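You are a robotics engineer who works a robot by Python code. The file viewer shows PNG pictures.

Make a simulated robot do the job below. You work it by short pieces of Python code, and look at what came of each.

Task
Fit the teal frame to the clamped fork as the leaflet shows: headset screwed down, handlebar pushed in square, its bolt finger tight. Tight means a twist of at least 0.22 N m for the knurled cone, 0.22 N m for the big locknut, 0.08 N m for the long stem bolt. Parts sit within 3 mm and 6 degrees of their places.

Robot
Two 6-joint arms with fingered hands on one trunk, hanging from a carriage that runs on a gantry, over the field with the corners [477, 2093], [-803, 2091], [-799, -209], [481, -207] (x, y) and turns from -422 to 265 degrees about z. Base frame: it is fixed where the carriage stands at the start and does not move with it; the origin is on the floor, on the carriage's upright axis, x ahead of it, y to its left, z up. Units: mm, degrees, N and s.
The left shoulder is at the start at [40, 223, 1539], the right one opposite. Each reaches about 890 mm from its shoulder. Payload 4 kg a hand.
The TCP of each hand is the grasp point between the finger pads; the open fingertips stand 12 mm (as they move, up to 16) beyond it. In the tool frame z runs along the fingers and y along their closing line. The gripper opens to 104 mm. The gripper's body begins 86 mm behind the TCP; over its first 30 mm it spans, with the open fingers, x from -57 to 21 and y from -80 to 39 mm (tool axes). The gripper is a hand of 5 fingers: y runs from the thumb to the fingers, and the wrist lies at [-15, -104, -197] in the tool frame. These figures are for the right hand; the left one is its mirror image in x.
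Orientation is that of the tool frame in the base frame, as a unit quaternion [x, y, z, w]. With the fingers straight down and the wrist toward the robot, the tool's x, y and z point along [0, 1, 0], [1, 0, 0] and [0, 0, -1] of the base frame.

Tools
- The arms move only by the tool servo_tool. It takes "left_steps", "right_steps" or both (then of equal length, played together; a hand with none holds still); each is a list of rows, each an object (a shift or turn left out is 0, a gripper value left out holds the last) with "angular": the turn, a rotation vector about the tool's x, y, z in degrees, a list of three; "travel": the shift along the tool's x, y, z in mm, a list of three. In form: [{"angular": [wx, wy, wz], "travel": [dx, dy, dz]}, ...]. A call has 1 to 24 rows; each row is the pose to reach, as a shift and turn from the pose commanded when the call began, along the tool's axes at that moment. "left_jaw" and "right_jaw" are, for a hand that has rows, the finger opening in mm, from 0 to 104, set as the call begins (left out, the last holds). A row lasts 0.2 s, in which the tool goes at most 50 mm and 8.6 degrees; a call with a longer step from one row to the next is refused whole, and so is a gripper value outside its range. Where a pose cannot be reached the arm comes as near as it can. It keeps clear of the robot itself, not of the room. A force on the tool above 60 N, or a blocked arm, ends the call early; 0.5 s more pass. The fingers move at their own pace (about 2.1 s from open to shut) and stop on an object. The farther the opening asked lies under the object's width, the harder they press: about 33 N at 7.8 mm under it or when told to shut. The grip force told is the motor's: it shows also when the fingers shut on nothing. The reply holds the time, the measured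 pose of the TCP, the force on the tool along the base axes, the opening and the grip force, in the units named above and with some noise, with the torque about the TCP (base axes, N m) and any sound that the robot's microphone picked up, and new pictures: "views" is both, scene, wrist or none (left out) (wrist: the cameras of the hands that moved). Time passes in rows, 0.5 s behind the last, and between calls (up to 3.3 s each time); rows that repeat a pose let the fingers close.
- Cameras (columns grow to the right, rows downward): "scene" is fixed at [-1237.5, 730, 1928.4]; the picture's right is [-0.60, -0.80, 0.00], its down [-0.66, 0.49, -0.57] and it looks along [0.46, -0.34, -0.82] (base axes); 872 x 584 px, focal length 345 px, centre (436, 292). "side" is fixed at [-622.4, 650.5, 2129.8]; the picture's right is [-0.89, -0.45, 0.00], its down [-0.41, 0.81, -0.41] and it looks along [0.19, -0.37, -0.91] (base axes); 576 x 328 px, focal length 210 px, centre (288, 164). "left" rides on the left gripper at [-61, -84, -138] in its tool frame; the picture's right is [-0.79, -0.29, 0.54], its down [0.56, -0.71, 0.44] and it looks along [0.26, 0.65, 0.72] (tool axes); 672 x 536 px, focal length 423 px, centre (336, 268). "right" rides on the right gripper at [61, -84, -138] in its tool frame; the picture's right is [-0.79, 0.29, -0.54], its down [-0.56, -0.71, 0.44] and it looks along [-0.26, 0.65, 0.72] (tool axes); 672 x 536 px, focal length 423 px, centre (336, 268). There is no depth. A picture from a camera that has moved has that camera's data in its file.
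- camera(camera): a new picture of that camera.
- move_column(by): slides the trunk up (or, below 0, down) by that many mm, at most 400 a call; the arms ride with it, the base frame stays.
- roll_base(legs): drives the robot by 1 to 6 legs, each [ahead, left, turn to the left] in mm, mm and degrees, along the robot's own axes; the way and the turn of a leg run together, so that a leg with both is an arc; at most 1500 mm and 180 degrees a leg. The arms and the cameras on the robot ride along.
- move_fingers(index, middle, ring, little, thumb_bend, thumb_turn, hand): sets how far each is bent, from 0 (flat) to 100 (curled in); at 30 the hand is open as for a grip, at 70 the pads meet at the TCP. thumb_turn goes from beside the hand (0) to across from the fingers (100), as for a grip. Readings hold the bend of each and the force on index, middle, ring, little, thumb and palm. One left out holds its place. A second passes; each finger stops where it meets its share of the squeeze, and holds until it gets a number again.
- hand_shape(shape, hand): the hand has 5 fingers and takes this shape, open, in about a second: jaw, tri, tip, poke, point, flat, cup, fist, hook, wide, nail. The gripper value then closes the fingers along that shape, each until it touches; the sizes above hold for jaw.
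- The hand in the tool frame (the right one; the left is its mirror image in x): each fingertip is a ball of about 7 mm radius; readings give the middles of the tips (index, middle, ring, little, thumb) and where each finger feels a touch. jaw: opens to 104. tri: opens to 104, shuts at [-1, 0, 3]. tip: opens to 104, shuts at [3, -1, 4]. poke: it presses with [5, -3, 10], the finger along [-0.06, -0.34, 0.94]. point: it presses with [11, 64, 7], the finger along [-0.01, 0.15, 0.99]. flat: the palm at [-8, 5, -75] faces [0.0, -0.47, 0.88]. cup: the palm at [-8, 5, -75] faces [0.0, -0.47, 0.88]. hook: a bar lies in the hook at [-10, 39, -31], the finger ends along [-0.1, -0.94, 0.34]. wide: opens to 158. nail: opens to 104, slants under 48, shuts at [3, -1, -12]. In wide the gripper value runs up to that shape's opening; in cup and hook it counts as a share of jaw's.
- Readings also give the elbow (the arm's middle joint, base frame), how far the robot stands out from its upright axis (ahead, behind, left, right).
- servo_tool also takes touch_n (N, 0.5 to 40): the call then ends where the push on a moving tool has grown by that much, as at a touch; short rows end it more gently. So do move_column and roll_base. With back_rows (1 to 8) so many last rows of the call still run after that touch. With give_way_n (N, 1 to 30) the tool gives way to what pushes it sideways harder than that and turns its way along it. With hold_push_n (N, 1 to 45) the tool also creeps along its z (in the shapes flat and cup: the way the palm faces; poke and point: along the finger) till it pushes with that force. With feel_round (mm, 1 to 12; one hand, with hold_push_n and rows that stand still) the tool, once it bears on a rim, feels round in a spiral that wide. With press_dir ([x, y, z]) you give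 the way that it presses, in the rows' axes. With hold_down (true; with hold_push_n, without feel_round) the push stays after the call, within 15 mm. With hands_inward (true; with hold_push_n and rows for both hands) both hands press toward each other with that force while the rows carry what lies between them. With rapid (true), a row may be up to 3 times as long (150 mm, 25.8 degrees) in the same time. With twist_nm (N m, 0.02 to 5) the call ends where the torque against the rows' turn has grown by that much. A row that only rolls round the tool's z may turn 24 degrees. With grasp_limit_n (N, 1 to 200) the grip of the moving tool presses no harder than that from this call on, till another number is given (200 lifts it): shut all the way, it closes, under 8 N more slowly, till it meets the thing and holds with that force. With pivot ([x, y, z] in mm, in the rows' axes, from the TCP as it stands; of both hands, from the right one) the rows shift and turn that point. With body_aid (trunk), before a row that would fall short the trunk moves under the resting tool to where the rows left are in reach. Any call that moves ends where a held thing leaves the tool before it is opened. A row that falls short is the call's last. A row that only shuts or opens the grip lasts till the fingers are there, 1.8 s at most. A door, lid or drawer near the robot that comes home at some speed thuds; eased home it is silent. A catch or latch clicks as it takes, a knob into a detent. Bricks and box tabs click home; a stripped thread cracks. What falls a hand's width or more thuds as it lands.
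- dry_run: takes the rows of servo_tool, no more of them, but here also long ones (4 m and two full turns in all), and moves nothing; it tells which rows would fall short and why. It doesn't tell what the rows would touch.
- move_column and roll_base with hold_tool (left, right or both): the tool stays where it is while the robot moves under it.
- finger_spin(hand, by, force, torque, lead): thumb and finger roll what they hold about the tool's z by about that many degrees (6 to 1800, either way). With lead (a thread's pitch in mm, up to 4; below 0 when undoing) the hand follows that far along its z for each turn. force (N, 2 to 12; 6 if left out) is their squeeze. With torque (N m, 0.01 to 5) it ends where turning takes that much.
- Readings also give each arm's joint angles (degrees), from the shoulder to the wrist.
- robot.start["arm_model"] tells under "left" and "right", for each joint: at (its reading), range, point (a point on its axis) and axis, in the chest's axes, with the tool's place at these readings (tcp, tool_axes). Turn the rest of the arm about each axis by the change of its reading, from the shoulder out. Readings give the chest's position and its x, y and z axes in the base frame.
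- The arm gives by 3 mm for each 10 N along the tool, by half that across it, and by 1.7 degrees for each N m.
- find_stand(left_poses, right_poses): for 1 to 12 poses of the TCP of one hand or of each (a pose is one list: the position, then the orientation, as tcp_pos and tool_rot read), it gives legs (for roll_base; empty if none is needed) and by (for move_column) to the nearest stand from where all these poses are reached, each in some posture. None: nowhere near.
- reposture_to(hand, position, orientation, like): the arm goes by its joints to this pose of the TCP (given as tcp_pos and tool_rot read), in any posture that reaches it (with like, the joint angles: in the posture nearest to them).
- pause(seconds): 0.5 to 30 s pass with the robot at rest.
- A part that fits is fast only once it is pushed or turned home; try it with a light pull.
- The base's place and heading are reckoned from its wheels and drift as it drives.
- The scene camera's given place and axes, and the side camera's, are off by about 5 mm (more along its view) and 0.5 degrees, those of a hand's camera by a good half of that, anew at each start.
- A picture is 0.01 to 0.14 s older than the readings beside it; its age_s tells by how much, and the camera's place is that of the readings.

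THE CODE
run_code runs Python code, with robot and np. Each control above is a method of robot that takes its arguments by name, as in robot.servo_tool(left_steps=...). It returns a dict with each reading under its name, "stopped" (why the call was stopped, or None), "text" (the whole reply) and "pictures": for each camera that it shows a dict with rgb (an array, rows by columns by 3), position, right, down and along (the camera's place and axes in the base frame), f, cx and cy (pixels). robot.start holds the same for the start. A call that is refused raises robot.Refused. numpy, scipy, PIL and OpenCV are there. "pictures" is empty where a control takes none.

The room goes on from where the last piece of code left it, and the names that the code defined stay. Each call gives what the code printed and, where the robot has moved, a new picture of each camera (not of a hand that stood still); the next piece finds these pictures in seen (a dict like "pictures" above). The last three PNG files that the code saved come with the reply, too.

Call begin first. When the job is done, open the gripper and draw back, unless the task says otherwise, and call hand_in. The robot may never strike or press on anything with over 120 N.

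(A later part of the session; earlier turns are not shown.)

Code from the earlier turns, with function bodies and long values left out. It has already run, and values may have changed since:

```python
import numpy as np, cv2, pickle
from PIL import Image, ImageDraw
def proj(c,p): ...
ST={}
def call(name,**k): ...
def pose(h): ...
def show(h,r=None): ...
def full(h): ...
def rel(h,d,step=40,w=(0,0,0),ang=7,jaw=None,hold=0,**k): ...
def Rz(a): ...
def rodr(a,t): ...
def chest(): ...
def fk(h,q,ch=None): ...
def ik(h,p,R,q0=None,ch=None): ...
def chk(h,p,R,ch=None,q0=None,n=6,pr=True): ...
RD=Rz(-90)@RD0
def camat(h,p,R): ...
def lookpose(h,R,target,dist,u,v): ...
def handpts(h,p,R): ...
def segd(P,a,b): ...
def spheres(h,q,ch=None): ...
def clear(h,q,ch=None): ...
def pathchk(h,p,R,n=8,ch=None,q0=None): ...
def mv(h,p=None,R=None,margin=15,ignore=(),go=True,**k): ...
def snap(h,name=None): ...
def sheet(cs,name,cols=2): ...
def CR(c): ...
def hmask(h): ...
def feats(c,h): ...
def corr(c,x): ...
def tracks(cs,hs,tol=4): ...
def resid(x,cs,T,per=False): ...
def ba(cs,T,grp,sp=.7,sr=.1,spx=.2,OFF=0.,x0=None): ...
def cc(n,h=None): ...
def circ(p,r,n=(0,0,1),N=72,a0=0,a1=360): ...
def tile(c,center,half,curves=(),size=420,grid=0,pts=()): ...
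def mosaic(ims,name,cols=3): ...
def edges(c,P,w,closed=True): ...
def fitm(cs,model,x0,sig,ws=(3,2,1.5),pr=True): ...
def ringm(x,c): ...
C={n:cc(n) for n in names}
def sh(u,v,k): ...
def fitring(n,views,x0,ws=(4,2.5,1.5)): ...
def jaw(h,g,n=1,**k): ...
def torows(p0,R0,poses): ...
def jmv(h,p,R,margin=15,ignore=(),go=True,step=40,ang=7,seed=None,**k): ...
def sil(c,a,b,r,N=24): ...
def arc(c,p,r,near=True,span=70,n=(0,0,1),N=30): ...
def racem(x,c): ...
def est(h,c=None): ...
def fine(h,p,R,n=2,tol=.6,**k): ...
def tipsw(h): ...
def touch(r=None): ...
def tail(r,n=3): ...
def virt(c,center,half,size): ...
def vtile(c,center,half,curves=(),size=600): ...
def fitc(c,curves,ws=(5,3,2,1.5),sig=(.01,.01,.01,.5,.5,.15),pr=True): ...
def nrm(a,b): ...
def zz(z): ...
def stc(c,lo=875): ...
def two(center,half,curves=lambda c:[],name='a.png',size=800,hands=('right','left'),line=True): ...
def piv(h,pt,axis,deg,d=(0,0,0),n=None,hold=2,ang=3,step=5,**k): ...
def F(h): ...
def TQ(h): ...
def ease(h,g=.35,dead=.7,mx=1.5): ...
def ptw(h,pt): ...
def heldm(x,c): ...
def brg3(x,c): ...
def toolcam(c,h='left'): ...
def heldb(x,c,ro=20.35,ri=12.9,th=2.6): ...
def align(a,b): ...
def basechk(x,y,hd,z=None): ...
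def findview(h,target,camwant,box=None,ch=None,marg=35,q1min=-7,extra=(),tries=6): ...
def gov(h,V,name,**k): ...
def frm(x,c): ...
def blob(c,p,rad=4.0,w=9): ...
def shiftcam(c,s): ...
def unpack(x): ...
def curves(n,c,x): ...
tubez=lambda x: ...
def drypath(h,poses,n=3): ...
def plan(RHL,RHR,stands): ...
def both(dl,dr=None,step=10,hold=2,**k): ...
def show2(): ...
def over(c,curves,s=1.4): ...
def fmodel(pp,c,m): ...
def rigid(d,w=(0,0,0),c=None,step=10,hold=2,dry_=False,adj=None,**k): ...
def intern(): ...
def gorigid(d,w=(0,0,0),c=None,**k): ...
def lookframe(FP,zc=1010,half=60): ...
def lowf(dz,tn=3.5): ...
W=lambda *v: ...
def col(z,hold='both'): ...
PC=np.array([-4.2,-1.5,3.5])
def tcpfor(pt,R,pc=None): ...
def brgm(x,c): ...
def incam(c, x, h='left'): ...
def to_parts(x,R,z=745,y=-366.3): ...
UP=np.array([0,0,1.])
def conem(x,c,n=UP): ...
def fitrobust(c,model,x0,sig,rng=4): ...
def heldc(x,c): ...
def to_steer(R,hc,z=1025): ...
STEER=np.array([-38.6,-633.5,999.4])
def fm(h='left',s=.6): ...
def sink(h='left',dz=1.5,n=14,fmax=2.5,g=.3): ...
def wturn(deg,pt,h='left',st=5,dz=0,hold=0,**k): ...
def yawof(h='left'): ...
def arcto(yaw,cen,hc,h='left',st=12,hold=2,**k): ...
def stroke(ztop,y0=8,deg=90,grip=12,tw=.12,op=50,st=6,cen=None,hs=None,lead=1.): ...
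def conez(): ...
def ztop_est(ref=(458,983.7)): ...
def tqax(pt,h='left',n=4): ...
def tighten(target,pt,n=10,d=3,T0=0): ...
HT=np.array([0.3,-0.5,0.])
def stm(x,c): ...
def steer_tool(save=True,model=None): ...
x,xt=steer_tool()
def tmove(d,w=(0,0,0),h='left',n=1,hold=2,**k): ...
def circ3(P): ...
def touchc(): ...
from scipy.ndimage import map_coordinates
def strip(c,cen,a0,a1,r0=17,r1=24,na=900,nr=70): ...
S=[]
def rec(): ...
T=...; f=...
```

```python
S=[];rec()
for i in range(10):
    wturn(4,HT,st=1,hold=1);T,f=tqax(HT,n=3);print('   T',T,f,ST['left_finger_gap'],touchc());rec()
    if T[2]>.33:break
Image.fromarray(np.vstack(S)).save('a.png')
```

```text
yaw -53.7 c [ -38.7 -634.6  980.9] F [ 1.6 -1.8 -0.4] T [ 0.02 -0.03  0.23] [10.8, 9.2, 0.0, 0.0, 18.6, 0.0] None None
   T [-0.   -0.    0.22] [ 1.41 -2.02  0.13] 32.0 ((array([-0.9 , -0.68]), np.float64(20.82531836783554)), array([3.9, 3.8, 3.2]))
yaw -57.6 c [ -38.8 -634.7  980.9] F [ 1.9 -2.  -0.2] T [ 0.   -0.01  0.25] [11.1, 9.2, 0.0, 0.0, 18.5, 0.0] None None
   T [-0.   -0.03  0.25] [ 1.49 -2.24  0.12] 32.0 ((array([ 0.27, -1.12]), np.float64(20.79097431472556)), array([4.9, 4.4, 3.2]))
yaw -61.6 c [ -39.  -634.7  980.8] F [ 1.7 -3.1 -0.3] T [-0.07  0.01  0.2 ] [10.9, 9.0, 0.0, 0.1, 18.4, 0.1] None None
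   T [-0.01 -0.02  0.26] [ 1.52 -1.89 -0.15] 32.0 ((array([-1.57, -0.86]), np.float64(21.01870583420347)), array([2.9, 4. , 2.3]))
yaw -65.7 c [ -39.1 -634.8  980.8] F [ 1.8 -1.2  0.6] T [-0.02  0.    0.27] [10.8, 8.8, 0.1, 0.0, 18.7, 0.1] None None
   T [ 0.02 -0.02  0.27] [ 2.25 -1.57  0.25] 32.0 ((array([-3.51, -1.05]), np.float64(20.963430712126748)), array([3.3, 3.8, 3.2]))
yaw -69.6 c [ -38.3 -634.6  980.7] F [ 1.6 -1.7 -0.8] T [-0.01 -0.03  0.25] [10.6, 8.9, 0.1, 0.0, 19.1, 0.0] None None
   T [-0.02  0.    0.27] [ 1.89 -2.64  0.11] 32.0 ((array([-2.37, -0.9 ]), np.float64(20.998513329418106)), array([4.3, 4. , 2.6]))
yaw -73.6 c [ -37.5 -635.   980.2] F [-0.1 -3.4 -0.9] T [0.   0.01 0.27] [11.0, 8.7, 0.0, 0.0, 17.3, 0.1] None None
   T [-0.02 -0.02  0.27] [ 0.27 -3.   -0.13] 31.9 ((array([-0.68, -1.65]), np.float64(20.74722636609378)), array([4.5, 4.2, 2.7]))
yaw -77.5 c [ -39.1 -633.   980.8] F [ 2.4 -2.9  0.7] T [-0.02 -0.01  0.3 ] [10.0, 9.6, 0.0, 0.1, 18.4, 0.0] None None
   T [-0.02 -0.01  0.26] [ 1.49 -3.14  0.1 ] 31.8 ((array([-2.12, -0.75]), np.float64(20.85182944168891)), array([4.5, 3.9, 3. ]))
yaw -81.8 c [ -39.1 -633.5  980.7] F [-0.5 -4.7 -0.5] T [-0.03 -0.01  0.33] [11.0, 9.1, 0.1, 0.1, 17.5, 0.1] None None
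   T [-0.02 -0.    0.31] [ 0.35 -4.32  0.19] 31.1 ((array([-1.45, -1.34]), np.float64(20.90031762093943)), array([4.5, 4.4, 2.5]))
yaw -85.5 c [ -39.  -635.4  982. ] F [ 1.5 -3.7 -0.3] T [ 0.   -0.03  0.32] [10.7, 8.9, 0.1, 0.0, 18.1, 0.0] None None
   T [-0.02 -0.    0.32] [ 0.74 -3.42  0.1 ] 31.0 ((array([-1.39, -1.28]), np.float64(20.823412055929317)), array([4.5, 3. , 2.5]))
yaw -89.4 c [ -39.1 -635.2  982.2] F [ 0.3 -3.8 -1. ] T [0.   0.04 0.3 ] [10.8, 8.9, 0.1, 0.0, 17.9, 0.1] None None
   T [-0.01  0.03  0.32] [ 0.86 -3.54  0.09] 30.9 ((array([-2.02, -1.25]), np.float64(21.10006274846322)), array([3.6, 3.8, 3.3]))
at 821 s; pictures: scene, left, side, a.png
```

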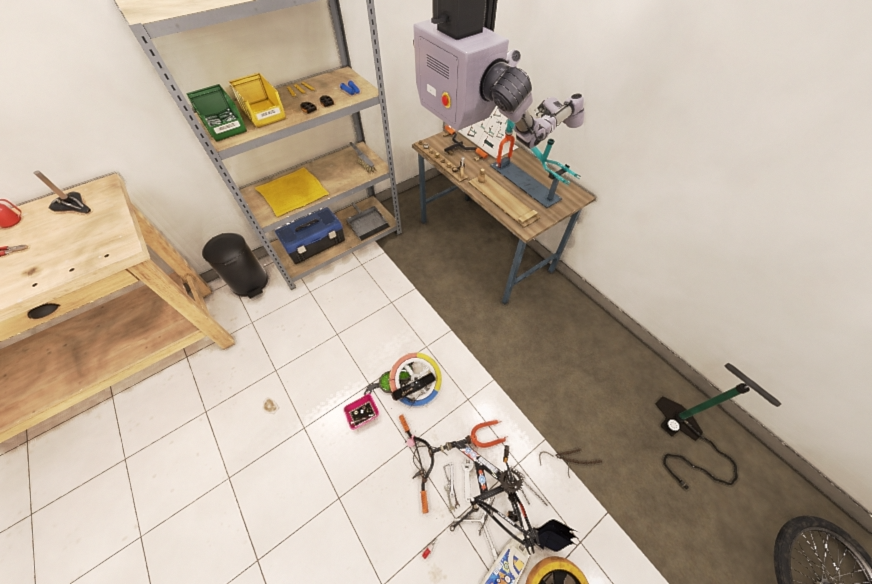

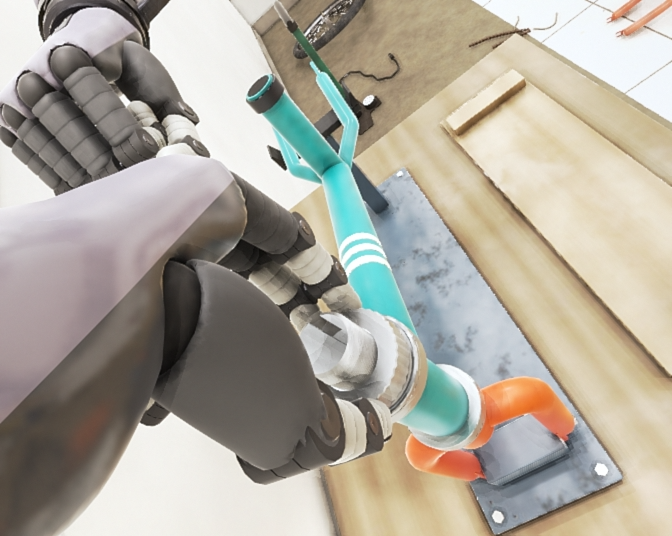

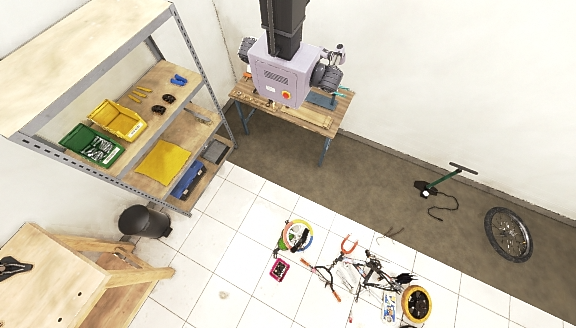

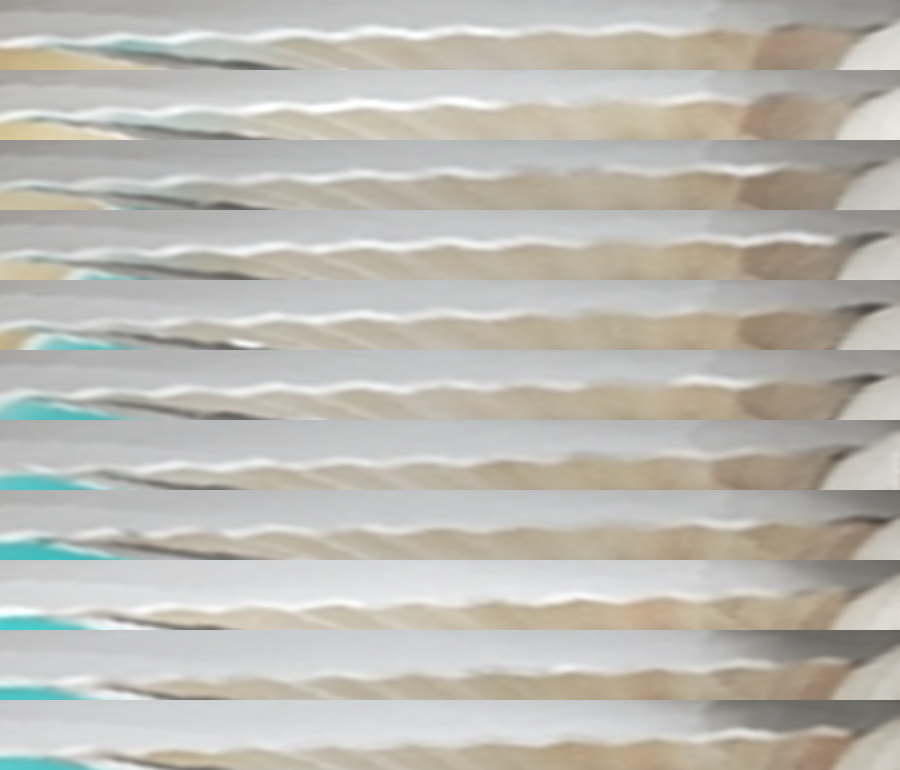

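```python
wturn(7,HT,st=1,hold=1);T,f=tqax(HT,n=4);print('   T',T,f,ST['left_finger_gap'],touchc())
jaw('left',58,3);show('left')
r=rel('left',[0,0,45],step=6,touch_n=4)
arcto(-25,zz(1030),HT,st=8)
cs=two(zz(985),40);C['cone_r'],C['cone_l']=cs
```

```text
yaw -96.5 c [ -39.3 -635.2  982.2] F [ 0.3 -3.8 -0.4] T [-0.02  0.    0.38] [10.8, 8.7, 0.0, 0.0, 18.5, 0.0] None None
   T [-0.03  0.02  0.33] [ 0.34 -4.24  0.08] 31.1 ((array([-1.67, -1.11]), np.float64(20.58946088668767)), array([3.5, 4.1, 3.2]))
left p [ -39.9 -633.   981.7] F [-0.1  0.7 -0.2] T [-0.02  0.   -0.01] gap 57.6 grip 0.0 ff [0.0, 0.1, 0.0, 0.0, 0.0, 0.0] stop None
right dir [-0.09 -1.    0.  ] dist 278.0
right dir [-0.98 -0.18  0.  ] dist 211.0
at 830 s; pictures: scene, left, side, a.png
```

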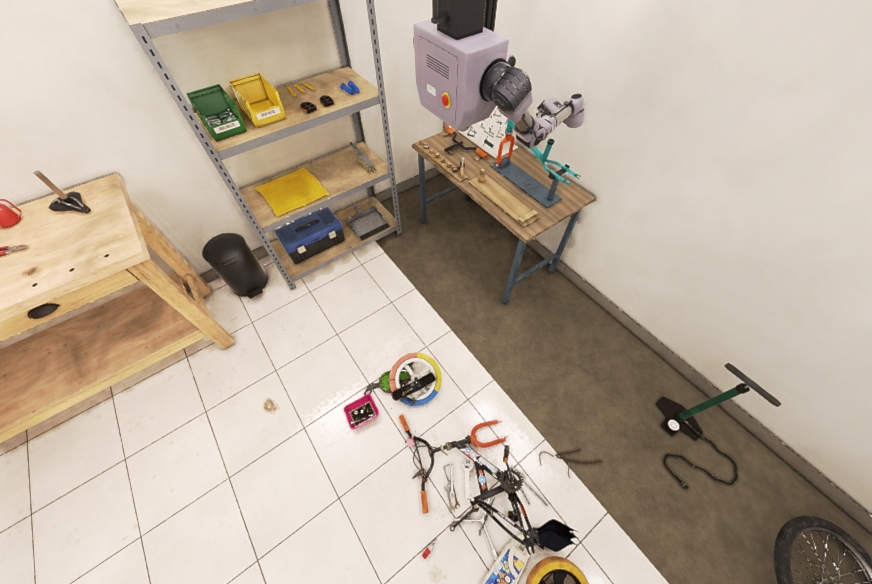

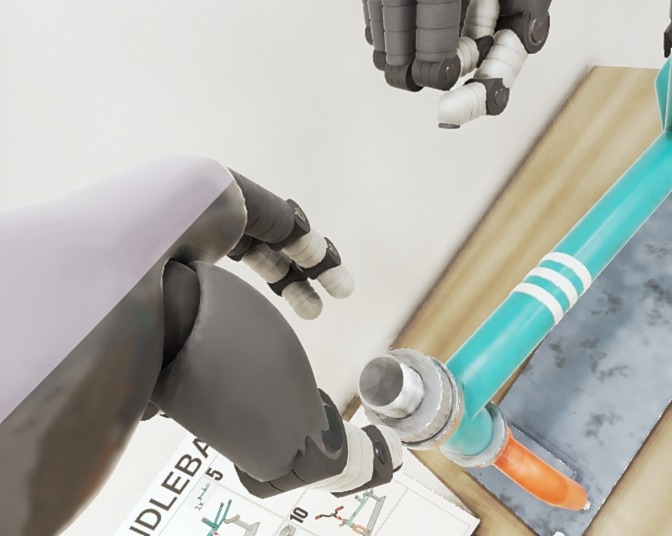

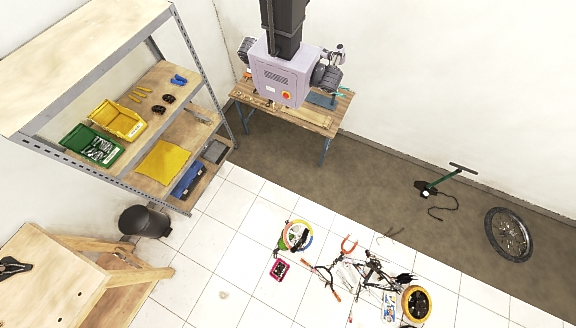

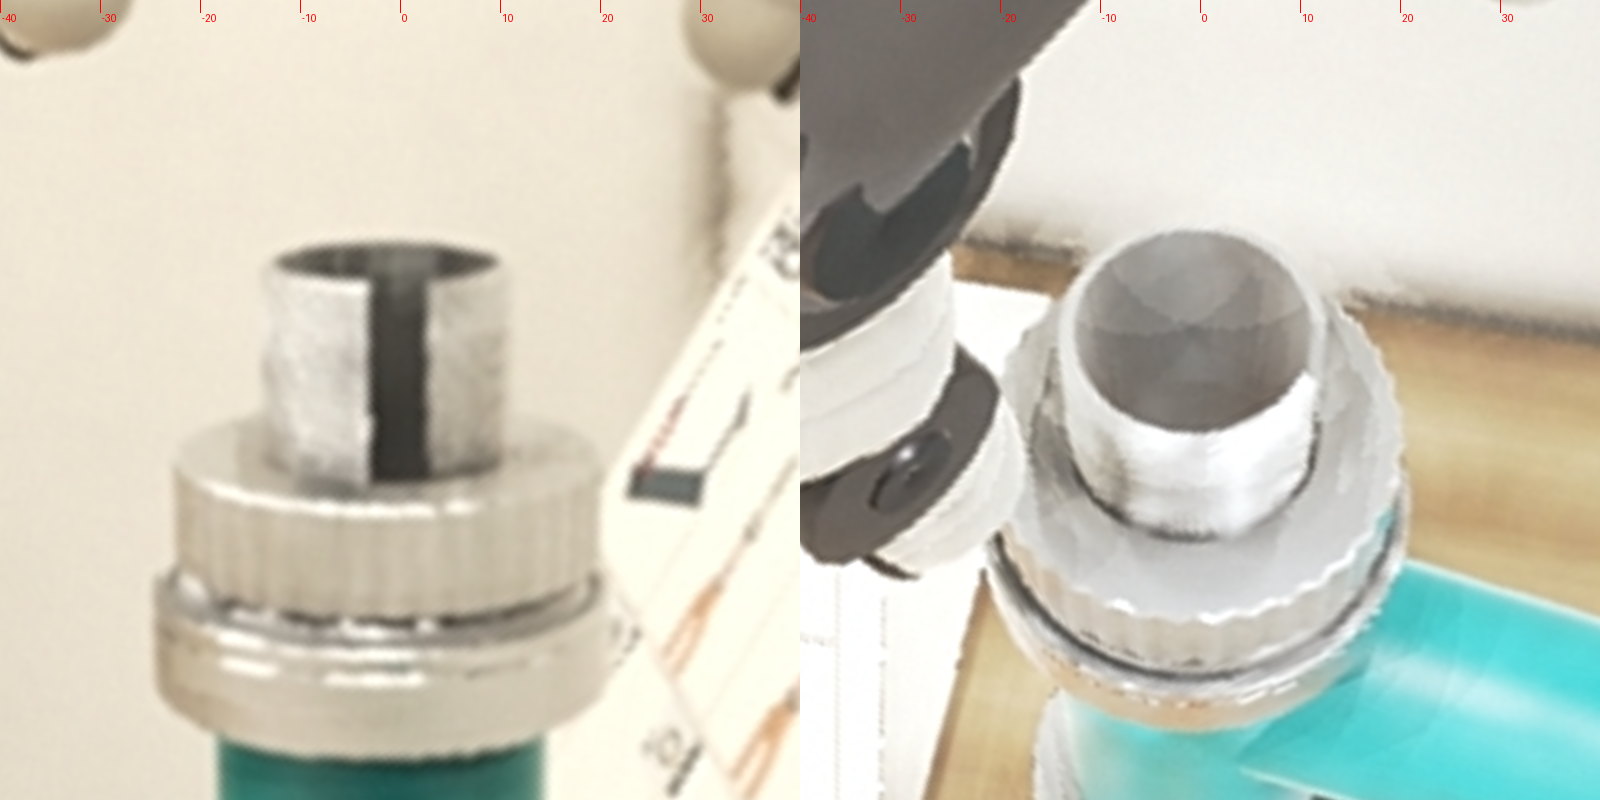

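```python
rel('left',[0,0,30],step=10)
call('hand_shape',shape='tip',hand='left');jaw('left',54,2)
Rw=Rz(45)@RD
to_parts(258,Rw,735);call('pause',seconds=.5)
c=cc(snap('left'));C['w_a']=c
mv('left',tcpfor([258,-366.3,703],Rw),Rw);call('pause',seconds=.5)
c2=cc(snap('left'));C['w_b']=c2;full('left')
def washm(x,c,n=UP): return [arc(c,x[:3],18.35,False,70,n=n,N=40),arc(c,x[:3],13.25,True,80,n=n),arc(c,x[:3]-n*1.8,18.35,True,50,n=n)]
xs=[fitrobust(cx,washm,np.array([258,-366.3,677.]),[3,3,.7],3) for cx in (c,c2)]
mosaic([vtile(cx,x,30,washm(x,cx),800) for cx,x in zip((c,c2),xs)],'a.png',2)
```

```text
mv left [ 262. -364.  706.] q [-24.  21.   0.  75. -24. -30.  76.] ikerr 0.0 {'stem': (30, 0), 'table': (37, 0)} 
left p [ 262.1 -363.   706.2] F [-0.2  0.3 -0.6] T [-0.02  0.   -0.02] gap 54.1 grip 0.2 ff [0.1, 0.0, 0.0, 0.1, 0.0, 0.0] stop None
  axes x [0.71 0.7  0.  ] y [ 0.7  -0.71 -0.01] z [-0.    0.01 -1.  ] q [-24.3, 20.8, 0.0, 75.2, -23.0, -30.6, 75.1] elbow [116.5, -39.3, 1077.9]
  tips [[-9.2, 33.2, 3.5], [9.9, -3.2, -47.3], [26.3, -7.2, -55.4], [42.3, -9.3, -62.1], [0.1, -34.2, 3.4]] bend [50.0, 93.0, 95.0, 96.0, 49.0, 100.0]
best [ 257.93 -367.47  677.52] (0.23, 103)
best [ 257.67 -367.62  676.65] (0.27, 103)
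at 841 s; pictures: scene, left, side, a.png
```

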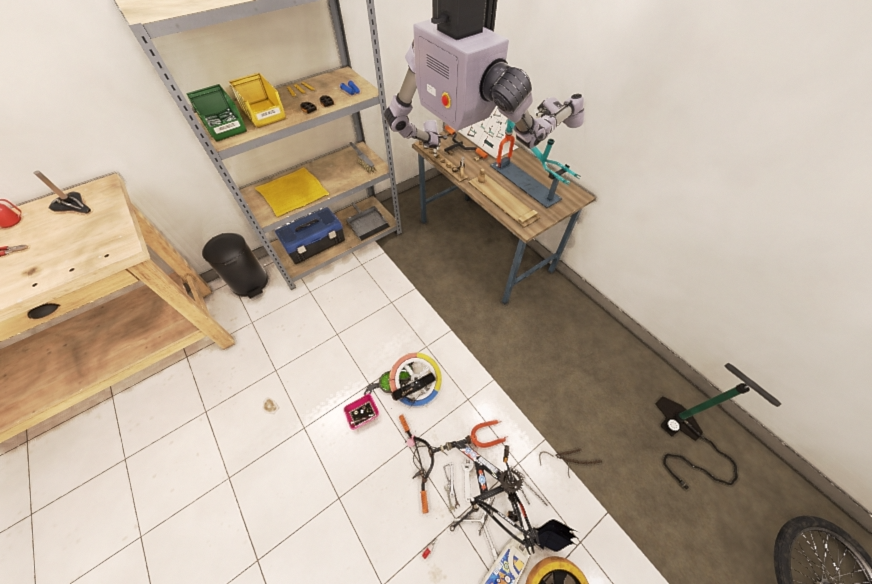

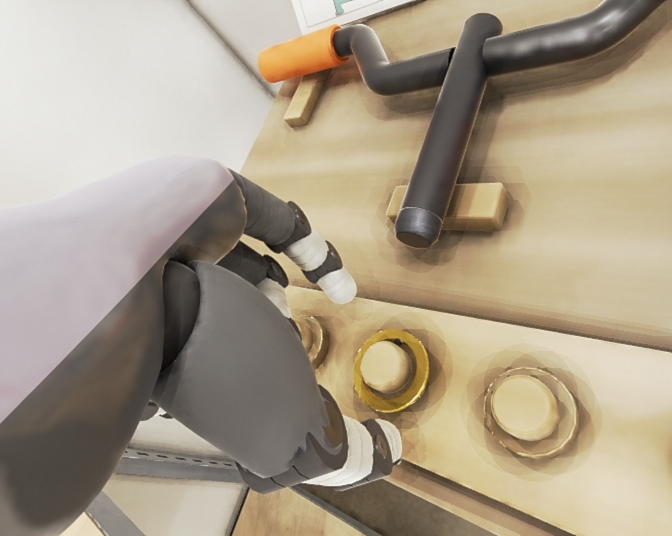

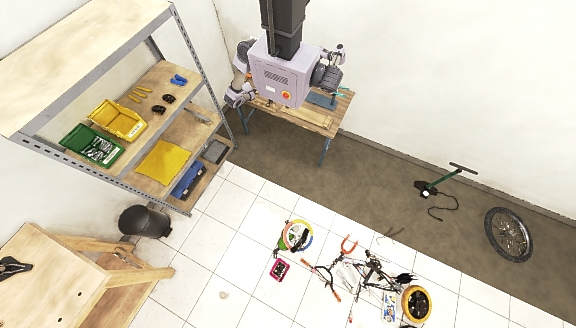

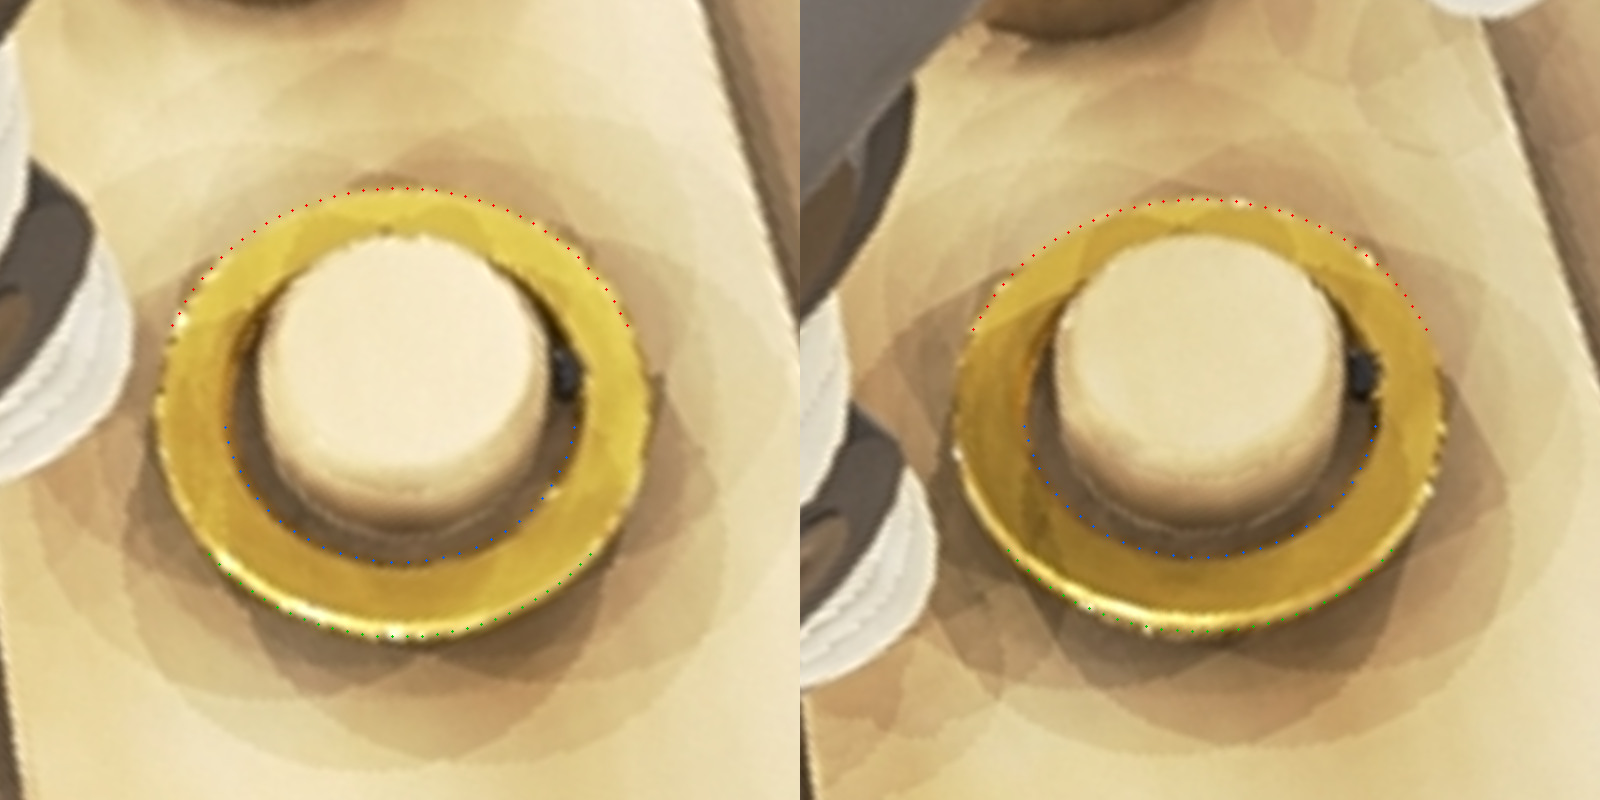

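```python
xw=xs[1]
fine('left',tcpfor([xw[0],xw[1],686],Rw),Rw)
c=cc(snap('left'));x=fitrobust(c,washm,xw,[3,3,.5],2);xt=incam(c,x);print(xt)
tmove([xt[0]-PC[0],xt[1]-PC[1],0])
r=tmove([0,0,12],n=12,hold=0,touch_n=1.8);show('left')
c=cc(snap('left'));x=fitrobust(c,washm,xw,[3,3,.5],2);xt=incam(c,x);print(xt)
vtile(c,x,30,washm(x,c),700).save('a.png')
```

```text
fine err [-0.78  0.52  0.37] [-0.13  0.17  0.24]
best [ 257.77 -367.77  677.13] (0.25, 103)
[-3.88 -0.61 12.63]
STOP stopped in row 10 (left hand): the force on the tool changed by as much as was asked; the commanded pose now l
left p [ 262.5 -364.2  681.6] F [-0.2 -0.7  0.5] T [-0.01  0.    0.04] gap 54.1 grip 0.1 ff [0.3, 0.0, 0.0, 0.0, 0.2, 0.0] stop stopped in row 10 (left hand): the force on the tool changed by as much as was asked; the commanded pose now lies on the row's line, as far along as the tool got
best [ 258.01 -365.81  677.4 ] (0.3, 103)
[-4.47 -1.24  3.41]
at 845 s; pictures: scene, left, side, a.png
```

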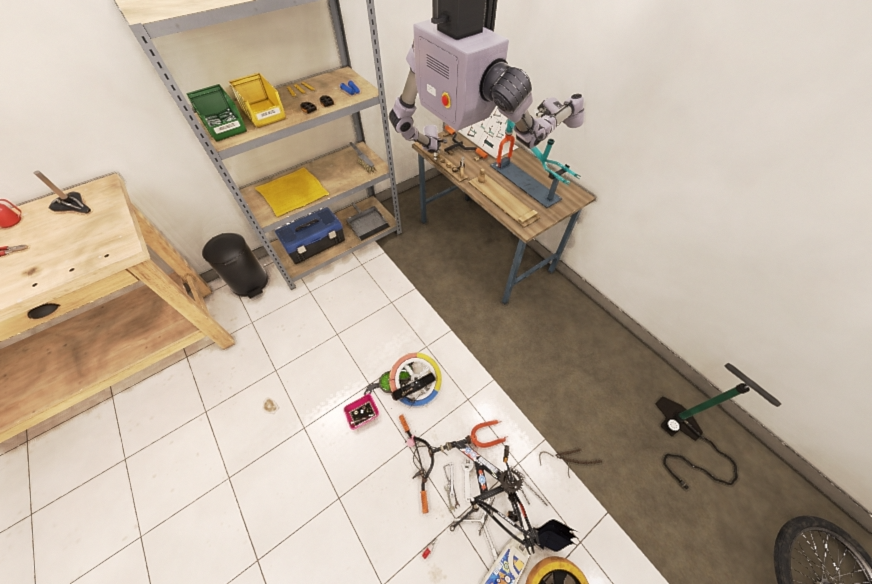

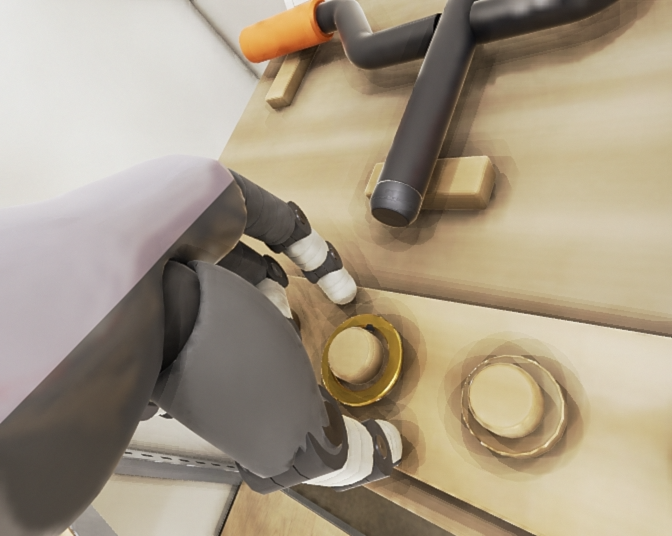

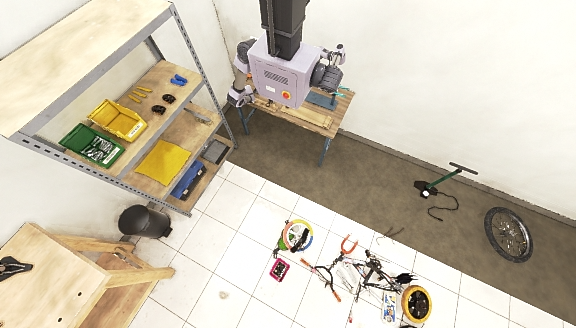

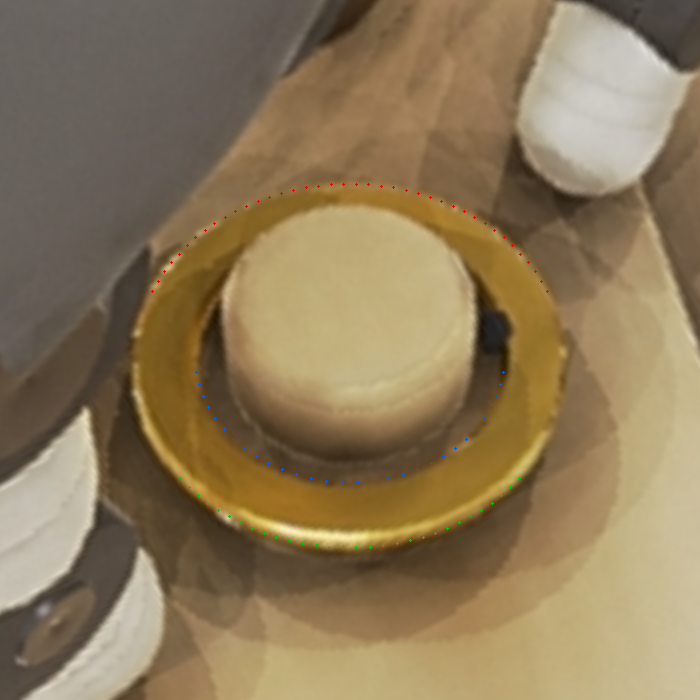

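```python
jaw('left',15,5,grasp_limit_n=5);full('left');print(ST['left_touch'])
r=tmove([0,0,-24],n=8,hold=0,touch_n=2.5);show('left')
r=tmove([0,0,-36],n=4);show('left')
c=cc(snap('left'));t=toolcam(c);C['w_h']=c
def heldw(x,c): return washm(x,c,-nrm(x[3],x[4]))+[arc(c,x[:3]+nrm(x[3],x[4])*1.8,13.25,False,40,n=-nrm(x[3],x[4]))]
xh=fitrobust(t,heldw,np.array([-4.5,-1.5,3.4,0,0.]),[3,3,2,6,6],2);print(xh)
def tview(t,cen,half,size=800,curves=()):
    # orthographic view of plane z=cen[2] in tool frame (x right, y down as seen from the hand)
    g=np.linspace(-half,half,size);X,Y=np.meshgrid(g,g);P=np.stack([cen[0]+X,cen[1]+Y,np.full_like(X,cen[2])],-1).reshape(-1,3)
    uv=np.array(proj(t,P));uv=uv if uv.shape[-1]==2 else uv.T
    im=np.stack([map_coordinates(t['rgb'][...,k].astype(float),[uv[:,1],uv[:,0]],order=3).reshape(size,size) for k in range(3)],-1)
    im=Image.fromarray(np.clip(im,0,255).astype(np.uint8));d=ImageDraw.Draw(im);s=size/2/half
    for cv in curves:
        for q in cv:
            x,y=size/2+(q[0]-cen[0])*s,size/2+(q[1]-cen[1])*s;d.ellipse([x-1,y-1,x+1,y+1],fill=(255,0,0))
    return im,d,s
im,d,s=tview(t,xh[:3],25,800,heldw(xh,t))
for a in range(0,360,10):
    u=np.array([np.cos(np.radians(a)),np.sin(np.radians(a))]);d.line([tuple(400+u*s*20),tuple(400+u*s*21)],fill=(0,0,255));d.text(tuple(395+u*s*22.5),str(a),fill=(0,0,255))
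im.save('a.png')
```

```text
left p [ 263.  -364.7  682.1] F [ 0.1 -0.2  1.2] T [ 0.01  0.01 -0.02] gap 28.8 grip 5.6 ff [6.6, 0.1, 0.0, 0.0, 5.7, 0.0] stop None
  axes x [ 0.7   0.71 -0.  ] y [ 0.71 -0.7   0.  ] z [ 0. -0. -1.] q [-20.9, 19.3, 0.0, 66.5, -29.1, -25.2, 80.4] elbow [105.6, -50.4, 1068.0]
  tips [[-6.4, 20.3, 3.1], [10.1, -3.0, -51.8], [26.2, -7.0, -59.0], [41.7, -10.0, -65.9], [1.5, -24.5, 3.0]] bend [59.0, 96.0, 98.0, 99.0, 58.0, 100.0]
[[-8.0, 16.4, 6.4], None, None, None, [0.6, -19.9, 4.4]]
left p [ 261.7 -365.2  705.8] F [ 1.3 -0.3 -0.5] T [ 0.03  0.03 -0.02] gap 27.6 grip 5.0 ff [5.6, 0.0, 0.0, 0.0, 5.7, 0.1] stop None
left p [ 261.8 -366.1  741.6] F [-0.2 -0.9  0.1] T [ 0.   -0.03 -0.02] gap 28.7 grip 5.1 ff [5.8, 0.1, 0.1, 0.0, 5.7, 0.1] stop None
best [-2.02  3.02  9.8   5.5   1.95] (0.29, 121)
[-2.02  3.02  9.8   5.5   1.95]
at 850 s; pictures: scene, left, side, a.png
```

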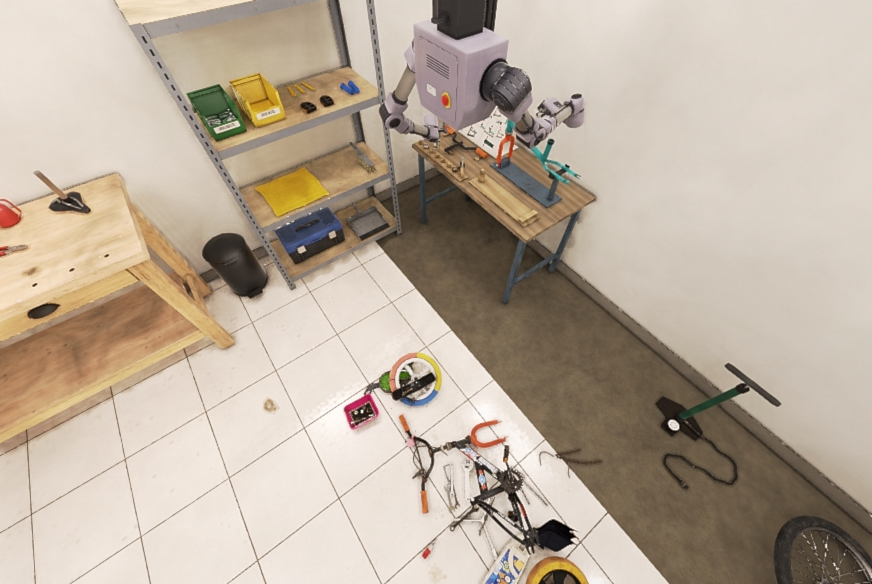

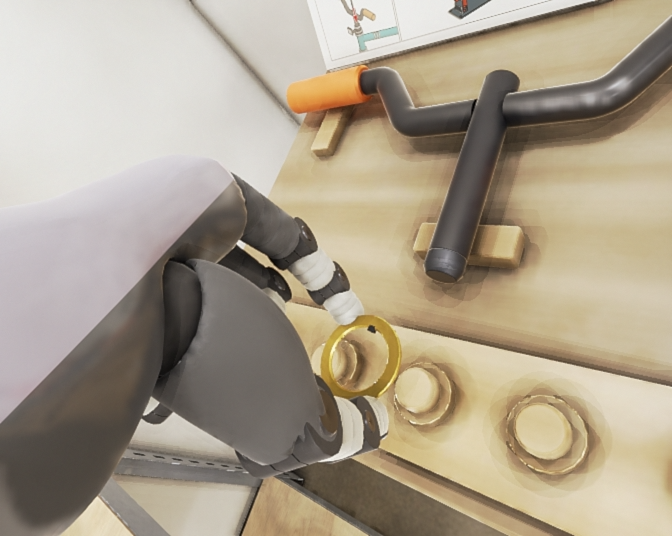

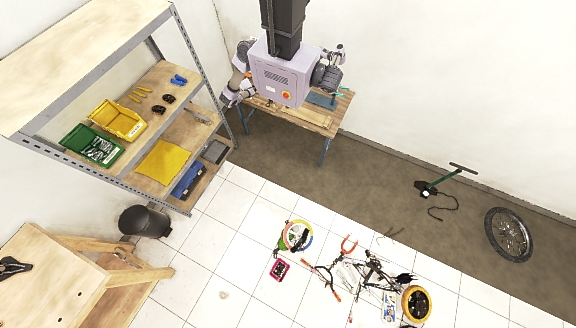

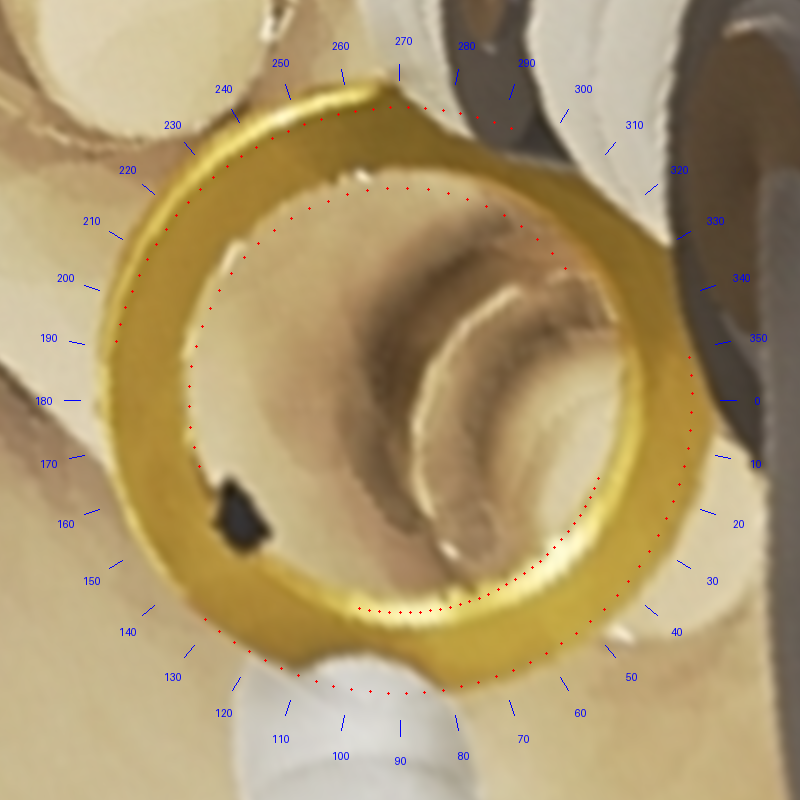

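```python
HW=np.array([-3.9,-1.3,4.6]);Rs2=Rz(-37)@RD
to_steer(Rs2,HW,1014)
cs=two(zz(1005),30)
```

```text
mv left [ -36. -637. 1037.] q [ 22.  -3.   0. 109.  19. -99. -29.] ikerr 0.0 {'fork': (26, 0), 'head': (44, 0)} 
fine err [ 1.52 -0.91  0.49] [ 0.23 -0.16 -0.07]
L [ -34.3 -638.2 1020. ] [ 0.3  0.  -0.3] [0.04 0.   0.  ] [5.7 0.  5.7] | R [-159.9 -683.2 1006.2] [-0.2  0.3  0.5] [-0.02  0.01  0.01] [0. 0. 0.]
right dir [-0.09 -1.    0.  ] dist 274.0
right dir [-1.    0.05  0.  ] dist 181.0
at 857 s; pictures: scene, left, side, a.png
```

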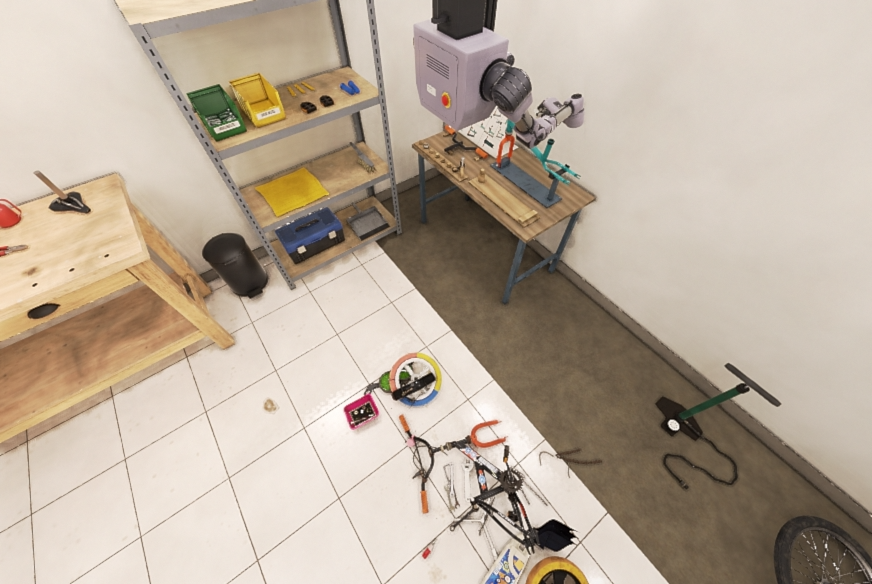

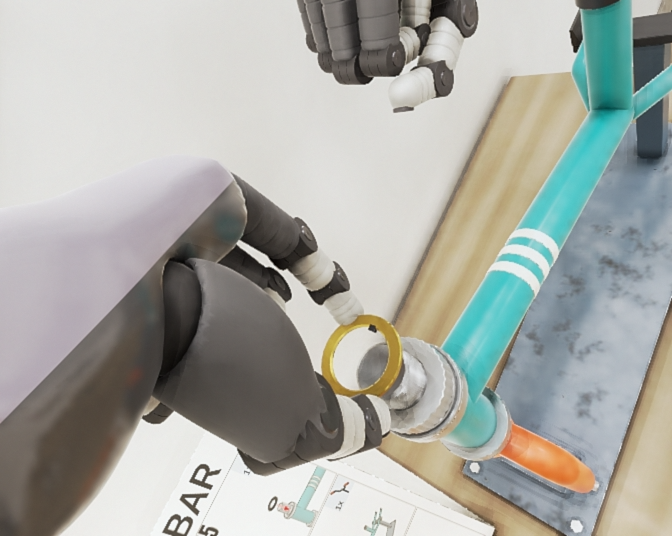

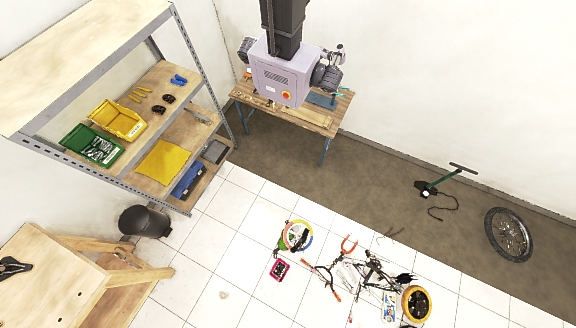

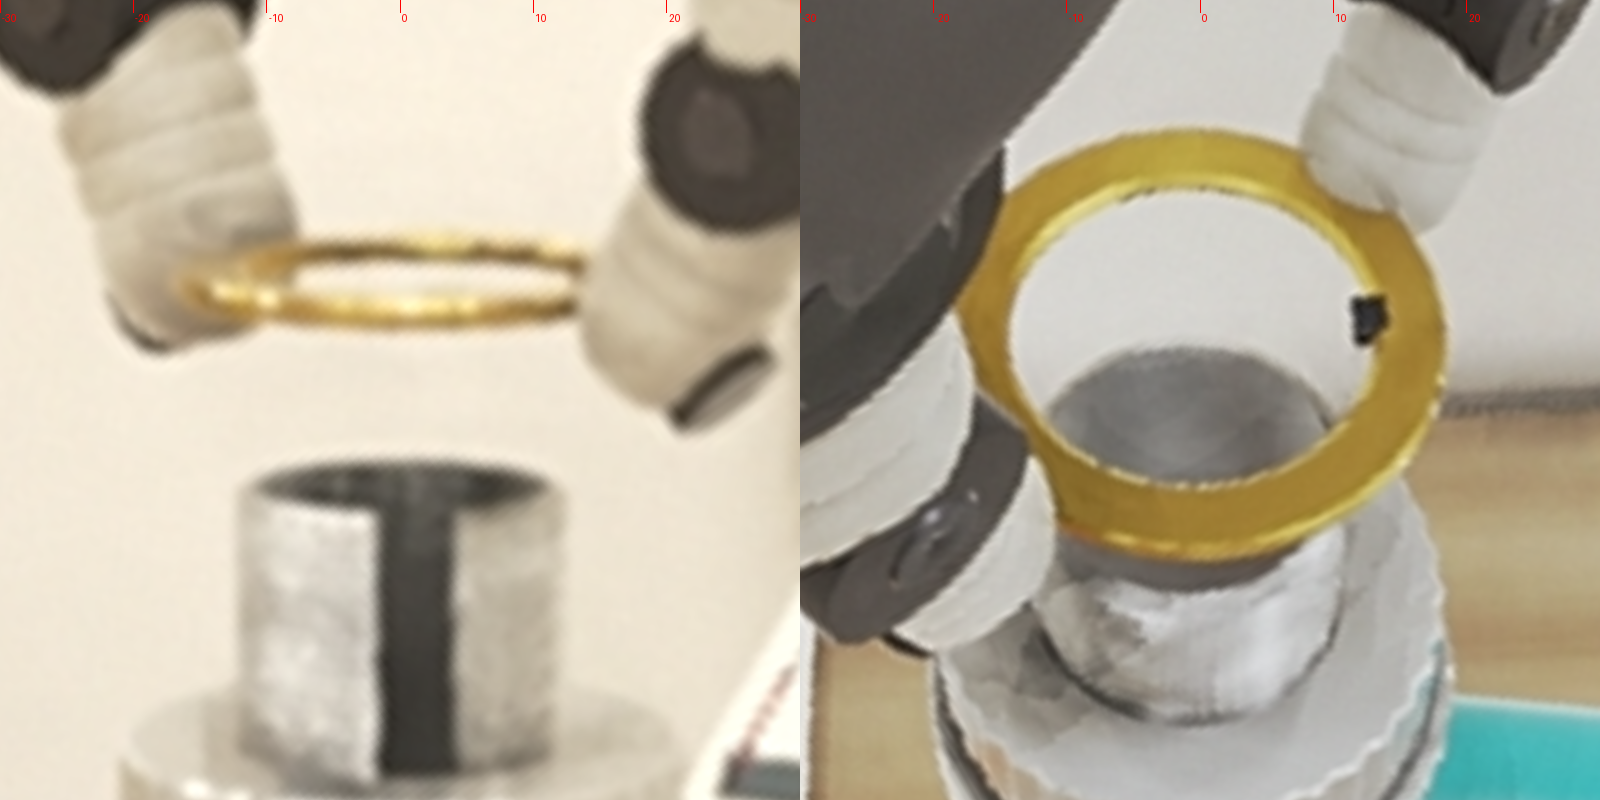

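```python
def wmove(d,w=(0,0,0),h='left',pt=None,**k):
    R=pose(h)[1]
    if pt is not None:k['pivot']=[float(v) for v in pt]
    return tmove(R.T@np.array(d,float),R.T@np.array(w,float),h=h,**k)
wmove([0.5,1.5,-10.5],n=4)
cs=two(zz(1000),30)
```

```text
right dir [-0.09 -1.    0.  ] dist 275.0
right dir [-1.    0.04  0.  ] dist 180.0
at 858 s; pictures: scene, left, side, a.png
```

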